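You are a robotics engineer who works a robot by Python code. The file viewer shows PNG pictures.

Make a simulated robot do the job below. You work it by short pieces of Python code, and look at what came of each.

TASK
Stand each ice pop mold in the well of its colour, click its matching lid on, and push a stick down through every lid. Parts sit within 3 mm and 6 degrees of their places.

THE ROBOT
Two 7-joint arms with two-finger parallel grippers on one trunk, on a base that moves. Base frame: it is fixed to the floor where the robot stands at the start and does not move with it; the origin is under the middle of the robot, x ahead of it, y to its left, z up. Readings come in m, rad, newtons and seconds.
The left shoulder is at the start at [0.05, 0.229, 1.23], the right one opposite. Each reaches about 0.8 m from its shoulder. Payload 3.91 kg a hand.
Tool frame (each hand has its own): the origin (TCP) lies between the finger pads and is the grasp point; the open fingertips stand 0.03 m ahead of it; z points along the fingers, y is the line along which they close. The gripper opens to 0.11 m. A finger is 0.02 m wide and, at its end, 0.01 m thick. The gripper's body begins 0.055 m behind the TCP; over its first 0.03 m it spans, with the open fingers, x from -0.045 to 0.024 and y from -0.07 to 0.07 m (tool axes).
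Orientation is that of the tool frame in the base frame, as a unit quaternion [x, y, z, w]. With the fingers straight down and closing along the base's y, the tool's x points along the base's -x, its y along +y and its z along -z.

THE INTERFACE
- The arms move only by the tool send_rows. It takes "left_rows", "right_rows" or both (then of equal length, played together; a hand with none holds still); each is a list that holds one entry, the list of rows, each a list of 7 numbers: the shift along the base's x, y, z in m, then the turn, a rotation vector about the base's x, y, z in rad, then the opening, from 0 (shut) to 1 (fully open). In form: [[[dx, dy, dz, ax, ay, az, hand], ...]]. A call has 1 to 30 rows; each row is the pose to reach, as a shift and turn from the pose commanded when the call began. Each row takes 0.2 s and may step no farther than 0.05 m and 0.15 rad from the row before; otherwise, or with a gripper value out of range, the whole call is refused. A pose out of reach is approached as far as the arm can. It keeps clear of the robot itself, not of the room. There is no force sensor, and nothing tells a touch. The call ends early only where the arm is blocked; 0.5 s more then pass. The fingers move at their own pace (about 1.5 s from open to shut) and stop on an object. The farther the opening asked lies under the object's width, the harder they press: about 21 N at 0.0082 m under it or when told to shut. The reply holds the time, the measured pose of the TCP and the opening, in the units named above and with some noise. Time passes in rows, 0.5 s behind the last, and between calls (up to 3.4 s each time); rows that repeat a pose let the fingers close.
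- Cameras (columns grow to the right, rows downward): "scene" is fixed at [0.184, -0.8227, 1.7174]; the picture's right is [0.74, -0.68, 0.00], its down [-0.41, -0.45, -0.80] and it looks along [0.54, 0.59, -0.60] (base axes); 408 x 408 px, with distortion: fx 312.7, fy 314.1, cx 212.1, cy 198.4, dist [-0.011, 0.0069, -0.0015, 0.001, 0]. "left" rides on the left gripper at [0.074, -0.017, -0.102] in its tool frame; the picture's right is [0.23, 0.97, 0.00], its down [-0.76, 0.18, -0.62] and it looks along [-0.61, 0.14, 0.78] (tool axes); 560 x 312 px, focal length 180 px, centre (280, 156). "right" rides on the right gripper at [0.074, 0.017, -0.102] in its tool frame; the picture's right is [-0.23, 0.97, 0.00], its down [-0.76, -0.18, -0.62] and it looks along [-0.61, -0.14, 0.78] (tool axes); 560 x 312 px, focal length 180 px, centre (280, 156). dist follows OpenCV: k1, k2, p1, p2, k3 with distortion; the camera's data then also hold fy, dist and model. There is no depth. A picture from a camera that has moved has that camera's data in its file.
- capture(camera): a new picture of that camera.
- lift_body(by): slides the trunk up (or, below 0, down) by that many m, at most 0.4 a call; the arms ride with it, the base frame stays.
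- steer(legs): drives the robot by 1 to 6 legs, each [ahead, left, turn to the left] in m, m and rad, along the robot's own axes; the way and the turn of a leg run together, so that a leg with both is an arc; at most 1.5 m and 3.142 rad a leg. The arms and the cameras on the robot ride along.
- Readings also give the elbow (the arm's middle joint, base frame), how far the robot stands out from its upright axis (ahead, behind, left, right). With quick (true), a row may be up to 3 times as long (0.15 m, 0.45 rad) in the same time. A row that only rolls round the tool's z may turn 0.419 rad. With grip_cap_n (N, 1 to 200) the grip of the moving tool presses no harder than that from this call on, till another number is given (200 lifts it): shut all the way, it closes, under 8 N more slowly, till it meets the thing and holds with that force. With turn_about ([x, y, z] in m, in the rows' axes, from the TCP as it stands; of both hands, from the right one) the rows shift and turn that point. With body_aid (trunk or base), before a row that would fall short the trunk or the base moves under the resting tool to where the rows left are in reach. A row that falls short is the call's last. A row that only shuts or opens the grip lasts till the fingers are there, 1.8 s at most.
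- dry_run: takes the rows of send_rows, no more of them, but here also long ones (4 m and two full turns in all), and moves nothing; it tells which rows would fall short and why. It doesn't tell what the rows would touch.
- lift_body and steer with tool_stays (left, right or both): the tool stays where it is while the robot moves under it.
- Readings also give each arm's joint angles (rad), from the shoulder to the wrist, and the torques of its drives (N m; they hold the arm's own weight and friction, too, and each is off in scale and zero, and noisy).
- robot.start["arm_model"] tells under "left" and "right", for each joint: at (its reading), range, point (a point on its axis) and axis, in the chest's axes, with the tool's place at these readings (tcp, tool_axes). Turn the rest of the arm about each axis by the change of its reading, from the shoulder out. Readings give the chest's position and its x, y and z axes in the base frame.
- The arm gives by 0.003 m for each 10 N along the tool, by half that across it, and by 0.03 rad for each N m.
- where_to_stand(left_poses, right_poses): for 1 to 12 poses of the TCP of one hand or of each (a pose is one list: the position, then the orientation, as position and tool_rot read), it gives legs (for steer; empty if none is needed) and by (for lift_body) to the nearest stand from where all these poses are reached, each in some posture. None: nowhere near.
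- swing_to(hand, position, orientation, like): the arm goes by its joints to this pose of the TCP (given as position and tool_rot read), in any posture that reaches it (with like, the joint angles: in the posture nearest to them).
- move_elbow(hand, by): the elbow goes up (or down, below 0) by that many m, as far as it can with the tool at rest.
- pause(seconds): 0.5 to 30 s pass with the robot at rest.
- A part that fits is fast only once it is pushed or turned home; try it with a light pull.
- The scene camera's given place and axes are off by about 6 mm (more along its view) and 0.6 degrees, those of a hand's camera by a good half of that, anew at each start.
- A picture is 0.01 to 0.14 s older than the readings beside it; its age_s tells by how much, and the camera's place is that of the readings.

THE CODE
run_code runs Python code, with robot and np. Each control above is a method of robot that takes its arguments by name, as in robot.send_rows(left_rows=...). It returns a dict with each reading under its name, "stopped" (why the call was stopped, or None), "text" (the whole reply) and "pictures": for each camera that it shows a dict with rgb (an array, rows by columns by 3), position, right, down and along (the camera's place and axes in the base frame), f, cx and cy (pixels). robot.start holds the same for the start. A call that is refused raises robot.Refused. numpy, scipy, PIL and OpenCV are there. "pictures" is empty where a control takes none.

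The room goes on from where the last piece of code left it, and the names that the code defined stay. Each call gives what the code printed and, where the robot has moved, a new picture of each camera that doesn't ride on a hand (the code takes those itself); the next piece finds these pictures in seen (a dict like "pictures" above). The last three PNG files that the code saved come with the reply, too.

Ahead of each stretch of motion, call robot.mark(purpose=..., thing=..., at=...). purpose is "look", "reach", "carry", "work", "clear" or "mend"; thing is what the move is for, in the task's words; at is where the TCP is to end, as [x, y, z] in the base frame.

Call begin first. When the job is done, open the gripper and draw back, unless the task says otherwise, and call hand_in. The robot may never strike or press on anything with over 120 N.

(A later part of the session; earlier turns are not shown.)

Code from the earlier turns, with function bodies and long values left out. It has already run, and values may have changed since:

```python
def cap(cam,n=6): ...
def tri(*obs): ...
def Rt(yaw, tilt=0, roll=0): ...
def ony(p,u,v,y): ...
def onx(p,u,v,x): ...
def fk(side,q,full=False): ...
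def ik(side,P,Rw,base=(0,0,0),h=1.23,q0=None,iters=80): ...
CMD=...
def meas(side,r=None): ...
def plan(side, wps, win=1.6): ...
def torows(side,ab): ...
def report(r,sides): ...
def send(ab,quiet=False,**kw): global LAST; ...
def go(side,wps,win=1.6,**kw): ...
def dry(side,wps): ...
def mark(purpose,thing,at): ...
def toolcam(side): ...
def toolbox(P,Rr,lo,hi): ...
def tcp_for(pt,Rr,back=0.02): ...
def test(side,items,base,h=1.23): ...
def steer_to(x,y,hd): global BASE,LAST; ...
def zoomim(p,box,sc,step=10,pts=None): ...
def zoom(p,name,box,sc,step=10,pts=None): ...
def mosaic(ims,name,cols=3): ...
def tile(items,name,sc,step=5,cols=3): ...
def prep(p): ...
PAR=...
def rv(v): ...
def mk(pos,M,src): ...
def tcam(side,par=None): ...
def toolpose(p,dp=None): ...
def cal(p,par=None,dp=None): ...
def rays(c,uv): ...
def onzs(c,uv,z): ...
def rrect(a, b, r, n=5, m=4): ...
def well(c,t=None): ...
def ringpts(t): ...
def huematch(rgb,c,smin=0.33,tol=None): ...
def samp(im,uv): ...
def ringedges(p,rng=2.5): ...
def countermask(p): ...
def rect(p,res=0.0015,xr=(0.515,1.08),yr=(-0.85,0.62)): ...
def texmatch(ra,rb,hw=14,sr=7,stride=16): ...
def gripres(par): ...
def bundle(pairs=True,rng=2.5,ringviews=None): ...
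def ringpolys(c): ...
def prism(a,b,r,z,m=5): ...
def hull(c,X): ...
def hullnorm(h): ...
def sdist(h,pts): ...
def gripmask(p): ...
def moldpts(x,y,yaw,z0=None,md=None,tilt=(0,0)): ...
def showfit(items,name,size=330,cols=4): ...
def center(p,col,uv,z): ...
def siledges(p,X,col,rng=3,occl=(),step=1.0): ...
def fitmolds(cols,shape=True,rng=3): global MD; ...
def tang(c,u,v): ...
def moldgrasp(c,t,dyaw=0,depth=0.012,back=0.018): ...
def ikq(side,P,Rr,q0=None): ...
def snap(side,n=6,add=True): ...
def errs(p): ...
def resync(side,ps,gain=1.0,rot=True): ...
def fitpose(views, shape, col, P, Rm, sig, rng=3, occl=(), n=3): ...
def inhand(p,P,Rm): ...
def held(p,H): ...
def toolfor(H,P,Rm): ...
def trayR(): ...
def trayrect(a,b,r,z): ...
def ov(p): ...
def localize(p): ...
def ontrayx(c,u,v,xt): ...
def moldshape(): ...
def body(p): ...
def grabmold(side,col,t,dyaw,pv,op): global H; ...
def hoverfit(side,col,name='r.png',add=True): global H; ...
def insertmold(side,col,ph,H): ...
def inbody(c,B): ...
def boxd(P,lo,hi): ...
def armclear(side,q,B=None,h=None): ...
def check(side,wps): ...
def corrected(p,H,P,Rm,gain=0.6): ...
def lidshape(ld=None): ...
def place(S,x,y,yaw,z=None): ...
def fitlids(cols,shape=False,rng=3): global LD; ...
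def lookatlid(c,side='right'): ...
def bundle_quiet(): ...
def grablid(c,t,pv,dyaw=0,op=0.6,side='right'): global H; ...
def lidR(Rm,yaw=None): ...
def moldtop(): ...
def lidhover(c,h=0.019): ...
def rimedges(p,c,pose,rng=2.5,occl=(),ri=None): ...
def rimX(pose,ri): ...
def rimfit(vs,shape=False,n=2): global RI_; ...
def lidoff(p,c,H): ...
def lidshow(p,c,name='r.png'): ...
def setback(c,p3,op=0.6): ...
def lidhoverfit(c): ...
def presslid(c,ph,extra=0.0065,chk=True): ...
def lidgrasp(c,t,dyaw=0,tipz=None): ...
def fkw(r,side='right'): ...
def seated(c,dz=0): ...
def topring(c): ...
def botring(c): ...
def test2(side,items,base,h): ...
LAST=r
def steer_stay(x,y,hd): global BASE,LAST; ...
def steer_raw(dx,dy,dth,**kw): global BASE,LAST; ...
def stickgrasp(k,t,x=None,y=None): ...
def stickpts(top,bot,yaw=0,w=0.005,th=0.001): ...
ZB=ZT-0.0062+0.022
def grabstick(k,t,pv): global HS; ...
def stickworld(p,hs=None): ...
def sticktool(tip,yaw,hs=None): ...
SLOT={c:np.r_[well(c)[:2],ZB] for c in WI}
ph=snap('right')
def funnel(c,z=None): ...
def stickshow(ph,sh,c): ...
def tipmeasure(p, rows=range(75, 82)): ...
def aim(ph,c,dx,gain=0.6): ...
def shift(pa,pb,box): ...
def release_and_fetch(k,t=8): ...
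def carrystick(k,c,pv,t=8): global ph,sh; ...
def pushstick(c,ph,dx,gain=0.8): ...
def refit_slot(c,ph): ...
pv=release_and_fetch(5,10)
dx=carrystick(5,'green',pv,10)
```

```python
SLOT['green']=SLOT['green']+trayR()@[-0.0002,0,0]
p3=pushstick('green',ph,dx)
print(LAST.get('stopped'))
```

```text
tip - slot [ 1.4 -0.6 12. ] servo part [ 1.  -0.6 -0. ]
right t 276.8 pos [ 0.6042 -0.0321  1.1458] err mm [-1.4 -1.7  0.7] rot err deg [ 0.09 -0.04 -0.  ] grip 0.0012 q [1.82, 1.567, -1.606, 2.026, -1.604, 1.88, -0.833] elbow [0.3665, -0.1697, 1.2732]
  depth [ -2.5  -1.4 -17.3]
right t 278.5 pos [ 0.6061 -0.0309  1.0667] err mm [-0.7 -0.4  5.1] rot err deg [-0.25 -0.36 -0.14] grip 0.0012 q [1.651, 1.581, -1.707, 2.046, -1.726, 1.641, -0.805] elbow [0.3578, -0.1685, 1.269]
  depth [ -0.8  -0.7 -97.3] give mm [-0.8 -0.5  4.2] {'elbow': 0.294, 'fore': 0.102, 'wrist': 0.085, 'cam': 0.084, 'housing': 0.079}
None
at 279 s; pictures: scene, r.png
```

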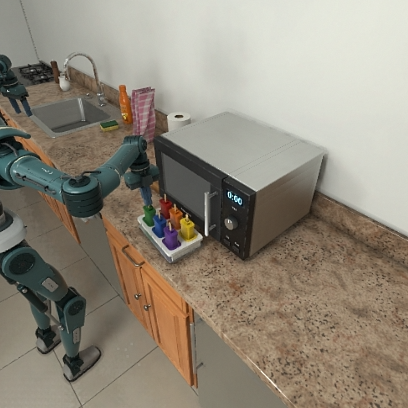

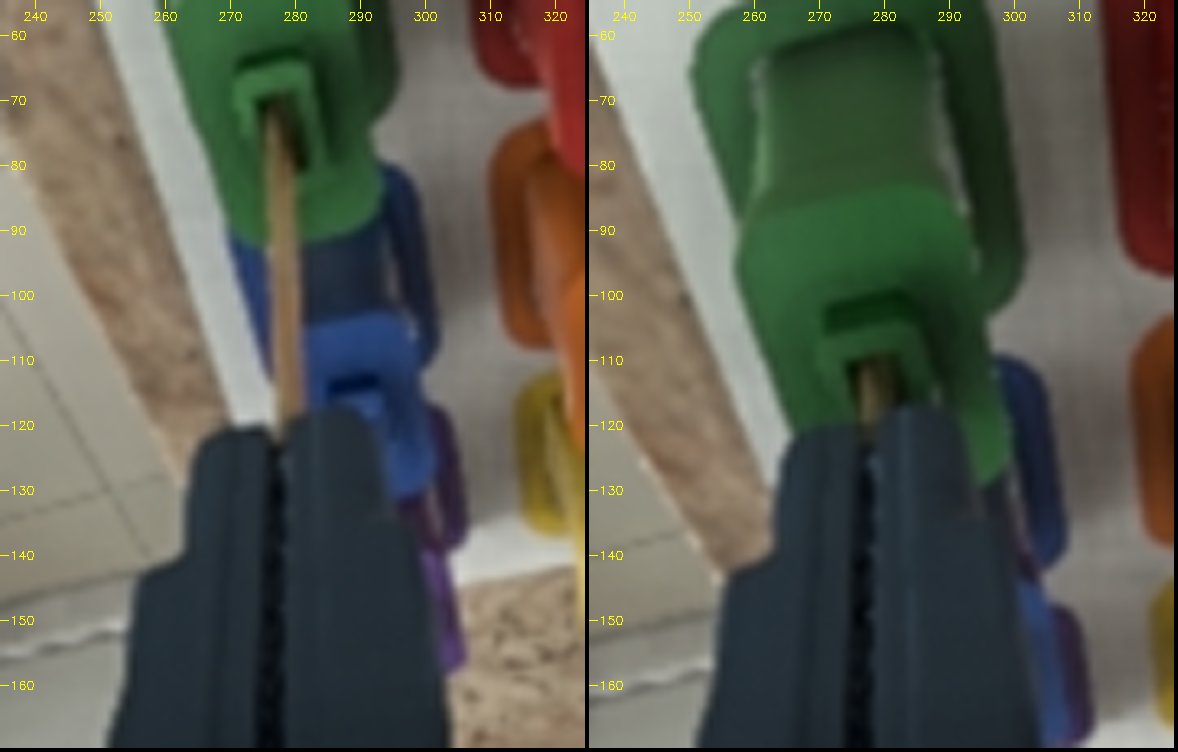

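```python
P,Rc,_=CMD['right']; Pm=meas('right')[0]; P=np.array([P[0],P[1],Pm[2]-0.001])
Pend=np.array([0.545,0.0,1.165])
w=[(P+[0,0,0.035],Rc,0.2,0.025),(P+[-0.015,0.008,0.065],Rc,0.6,0.03),(Pend,Rc,1.0,0.03)]
mn=check('right',w); assert min(mn.values())>0.02
mark('clear','stick',Pend)
send({'right':[(P,Rc,0.0),(P,Rc,0.2)]},quiet=True)
go('right',w)
pf=snap('right',add=False); sf=cap('scene',16); sf['side']='scene'
zoom(pf,'r.png',(220,20,440,200),5,20,[])
zoom(sf,'s.png',(125,180,220,275),10,10,[])
```

```text
rows 7 ik err 0.0002 {'elbow': 0.291, 'fore': 0.102, 'wrist': 0.083, 'cam': 0.083, 'housing': 0.078}
7 every row is in reach
right t 281.2 pos [ 0.5438 -0.0019  1.1664] err mm [-1.2 -1.9  1.4] rot err deg [-0.24 -0.04 -0.16] grip 0.11 q [1.798, 1.639, -1.468, 2.262, -1.478, 1.974, -0.656] elbow [0.3429, -0.1741, 1.2712]
at 281 s; pictures: scene, r.png, s.png
```

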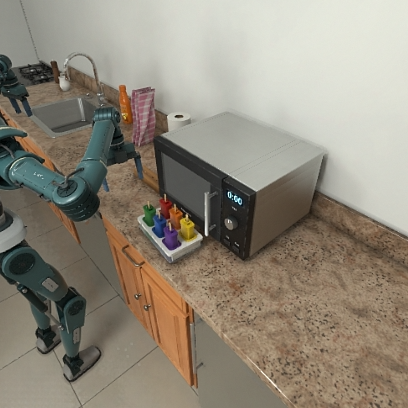

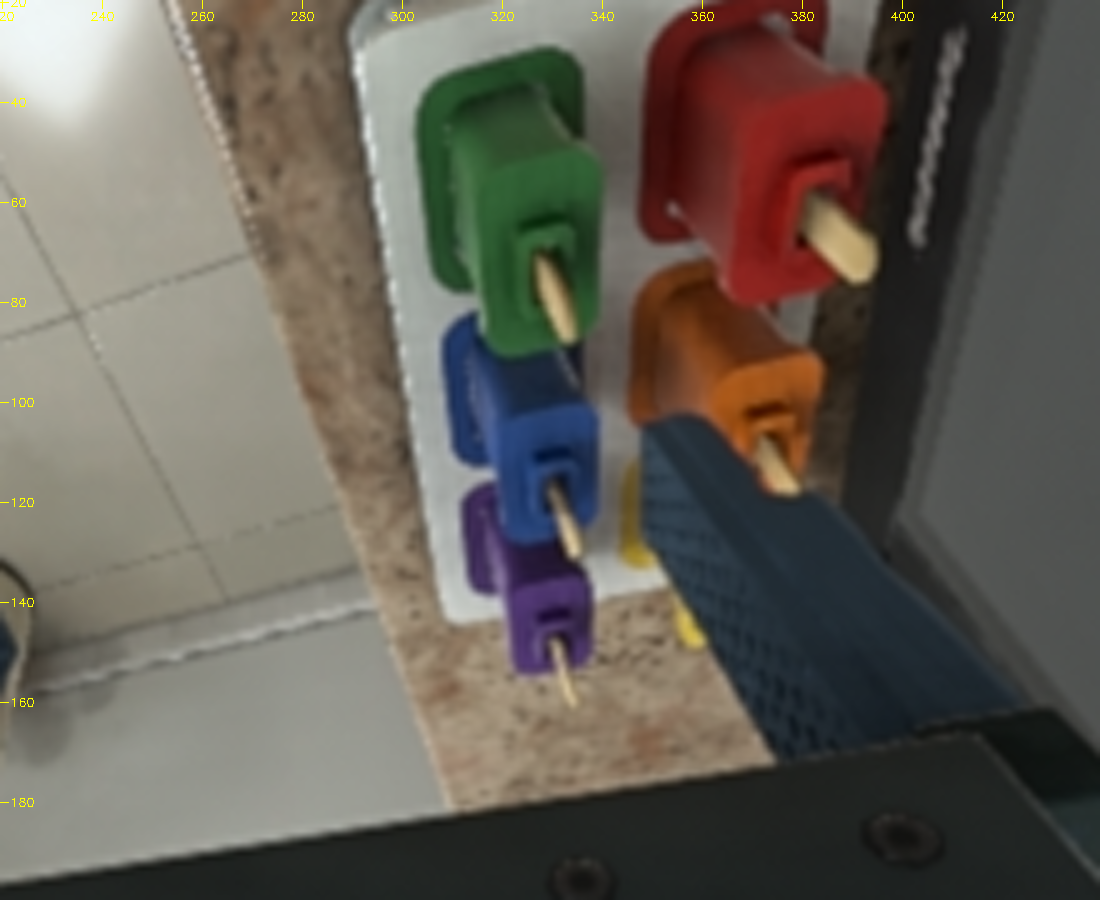

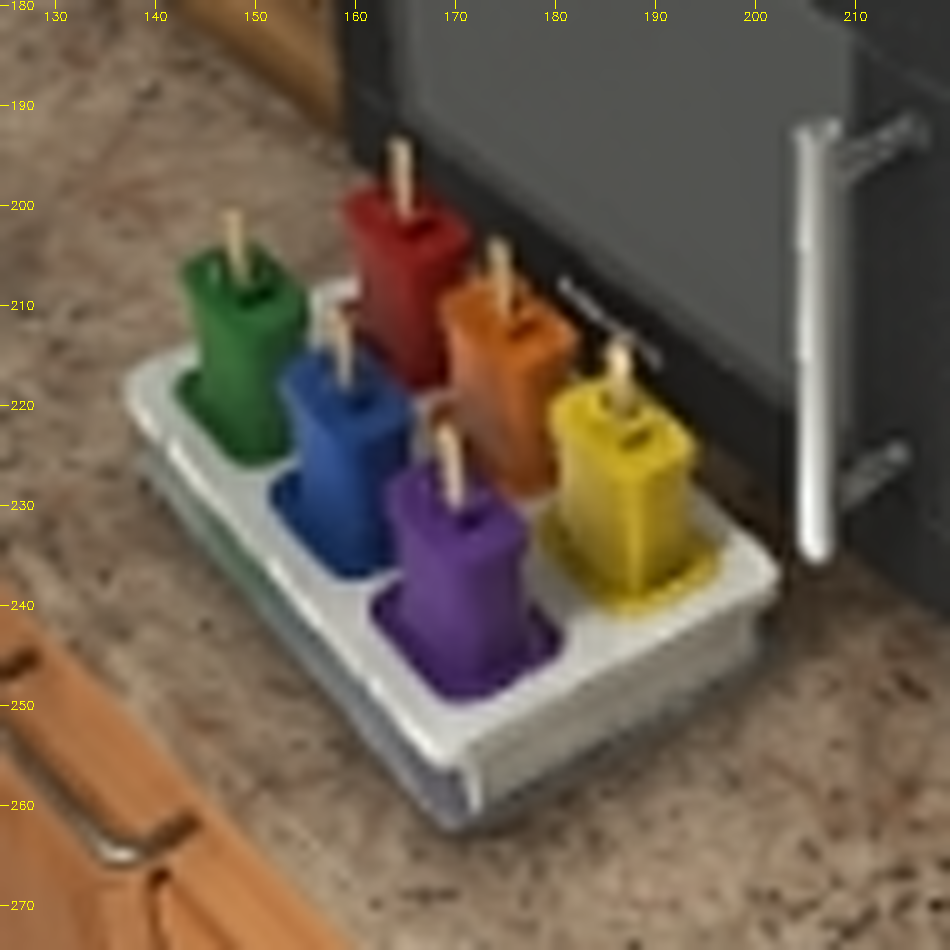

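```python
yw=PAR['tray'][3]
try: localize(pf)
except Exception as e: print('loc',e)
def polys(p):
    o=[]
    for c in SLOT:
        s=np.r_[well(c)[:2],ZB]
        o.append(hull(cal(p),stickpts(np.r_[s[:2],1.0495],s,yw))); 
    return o
tile([(pf,(295,20,405,170)),(pf,(295,20,405,170),polys(pf))],'r.png',6,20,2)
tile([(sf,(135,185,205,255)),(sf,(135,185,205,255),polys(sf))],'s.png',10,10,2)
from PIL import Image
a=robot.start['pictures']['scene']['rgb']; b=np.clip(sf['rgb'],0,255).astype(np.uint8)
d=np.clip(np.abs(a.astype(int)-b.astype(int)).max(2)*3,0,255).astype(np.uint8)
im=np.concatenate([a,b,np.repeat(d[:,:,None],3,2)],1)
Image.fromarray(im).resize((im.shape[1]*3//2,im.shape[0]*3//2),Image.LANCZOS).save('d.png')
```

```text
localize n 57 dp [ 0.24  0.43  0.16  0.01 -0.07  0.16] rms px 0.11
at 281 s; pictures: r.png, s.png, d.png
```

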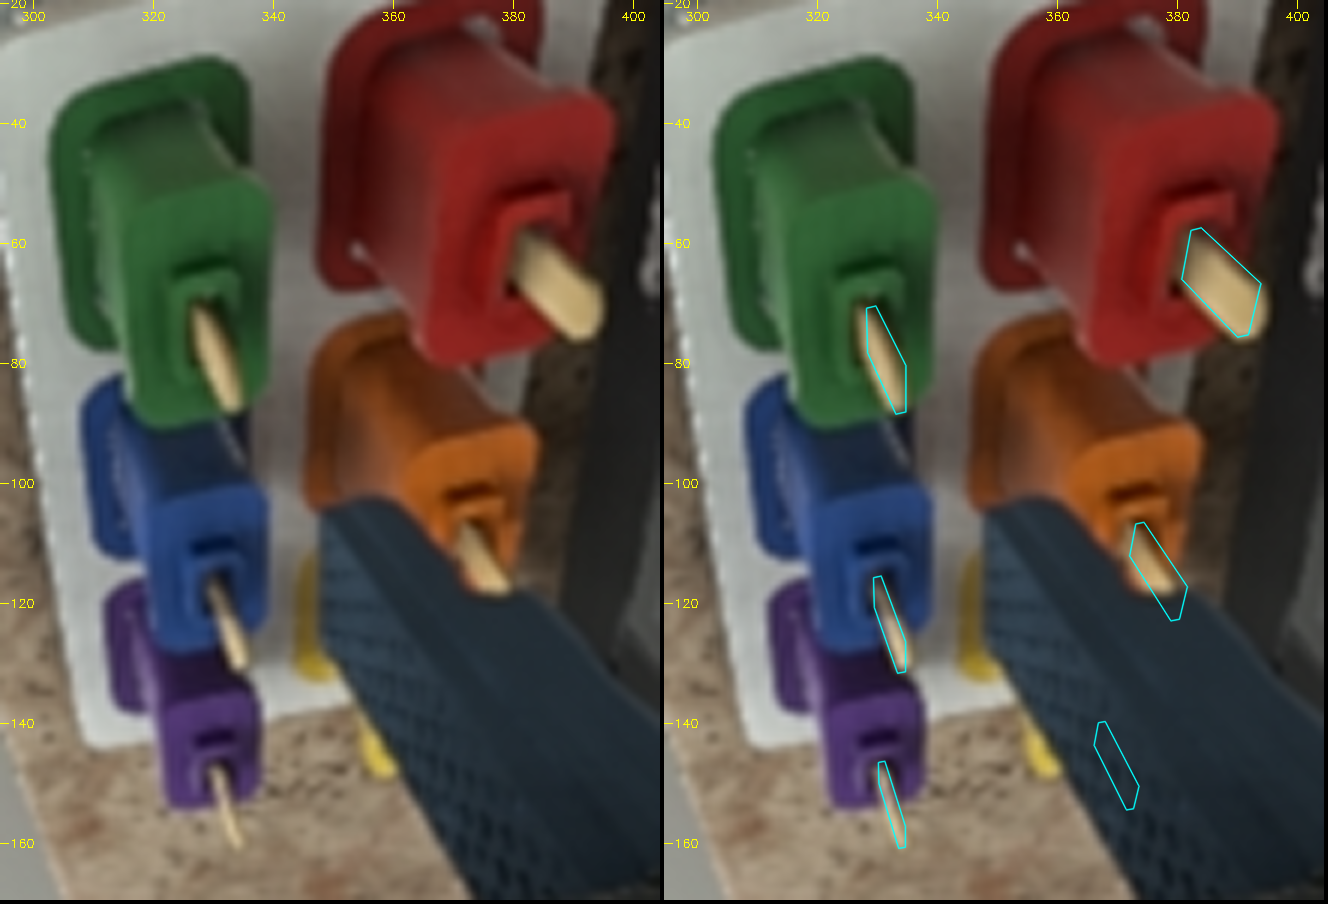

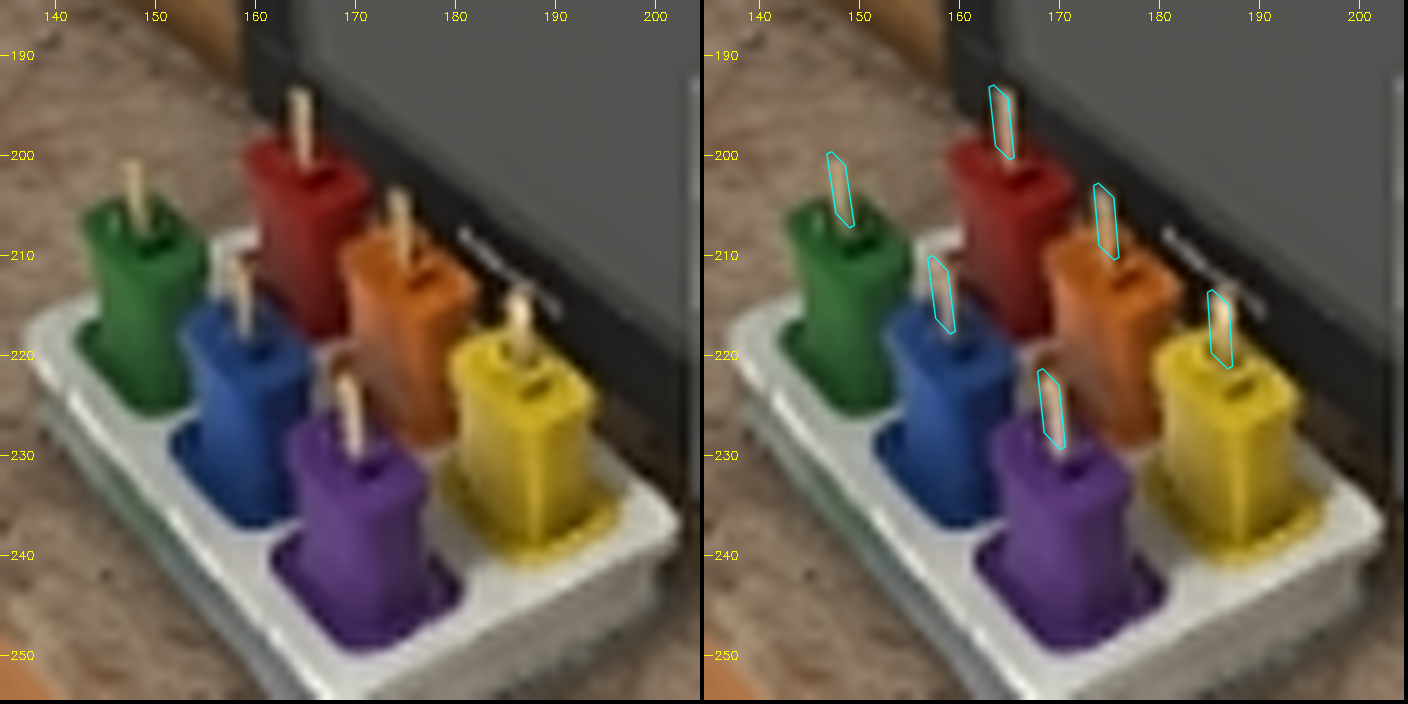

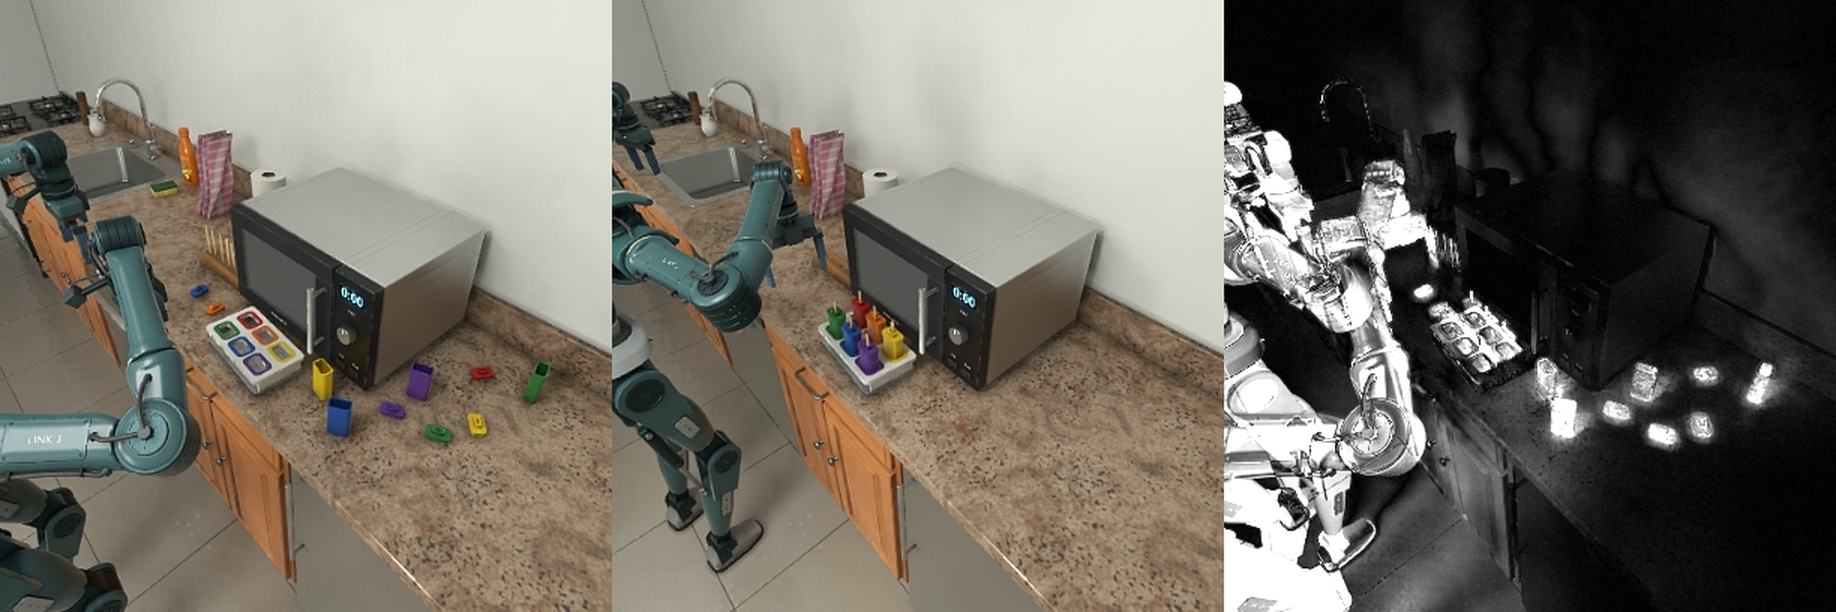

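Request:
hand_in()

```text
Handed in.
```

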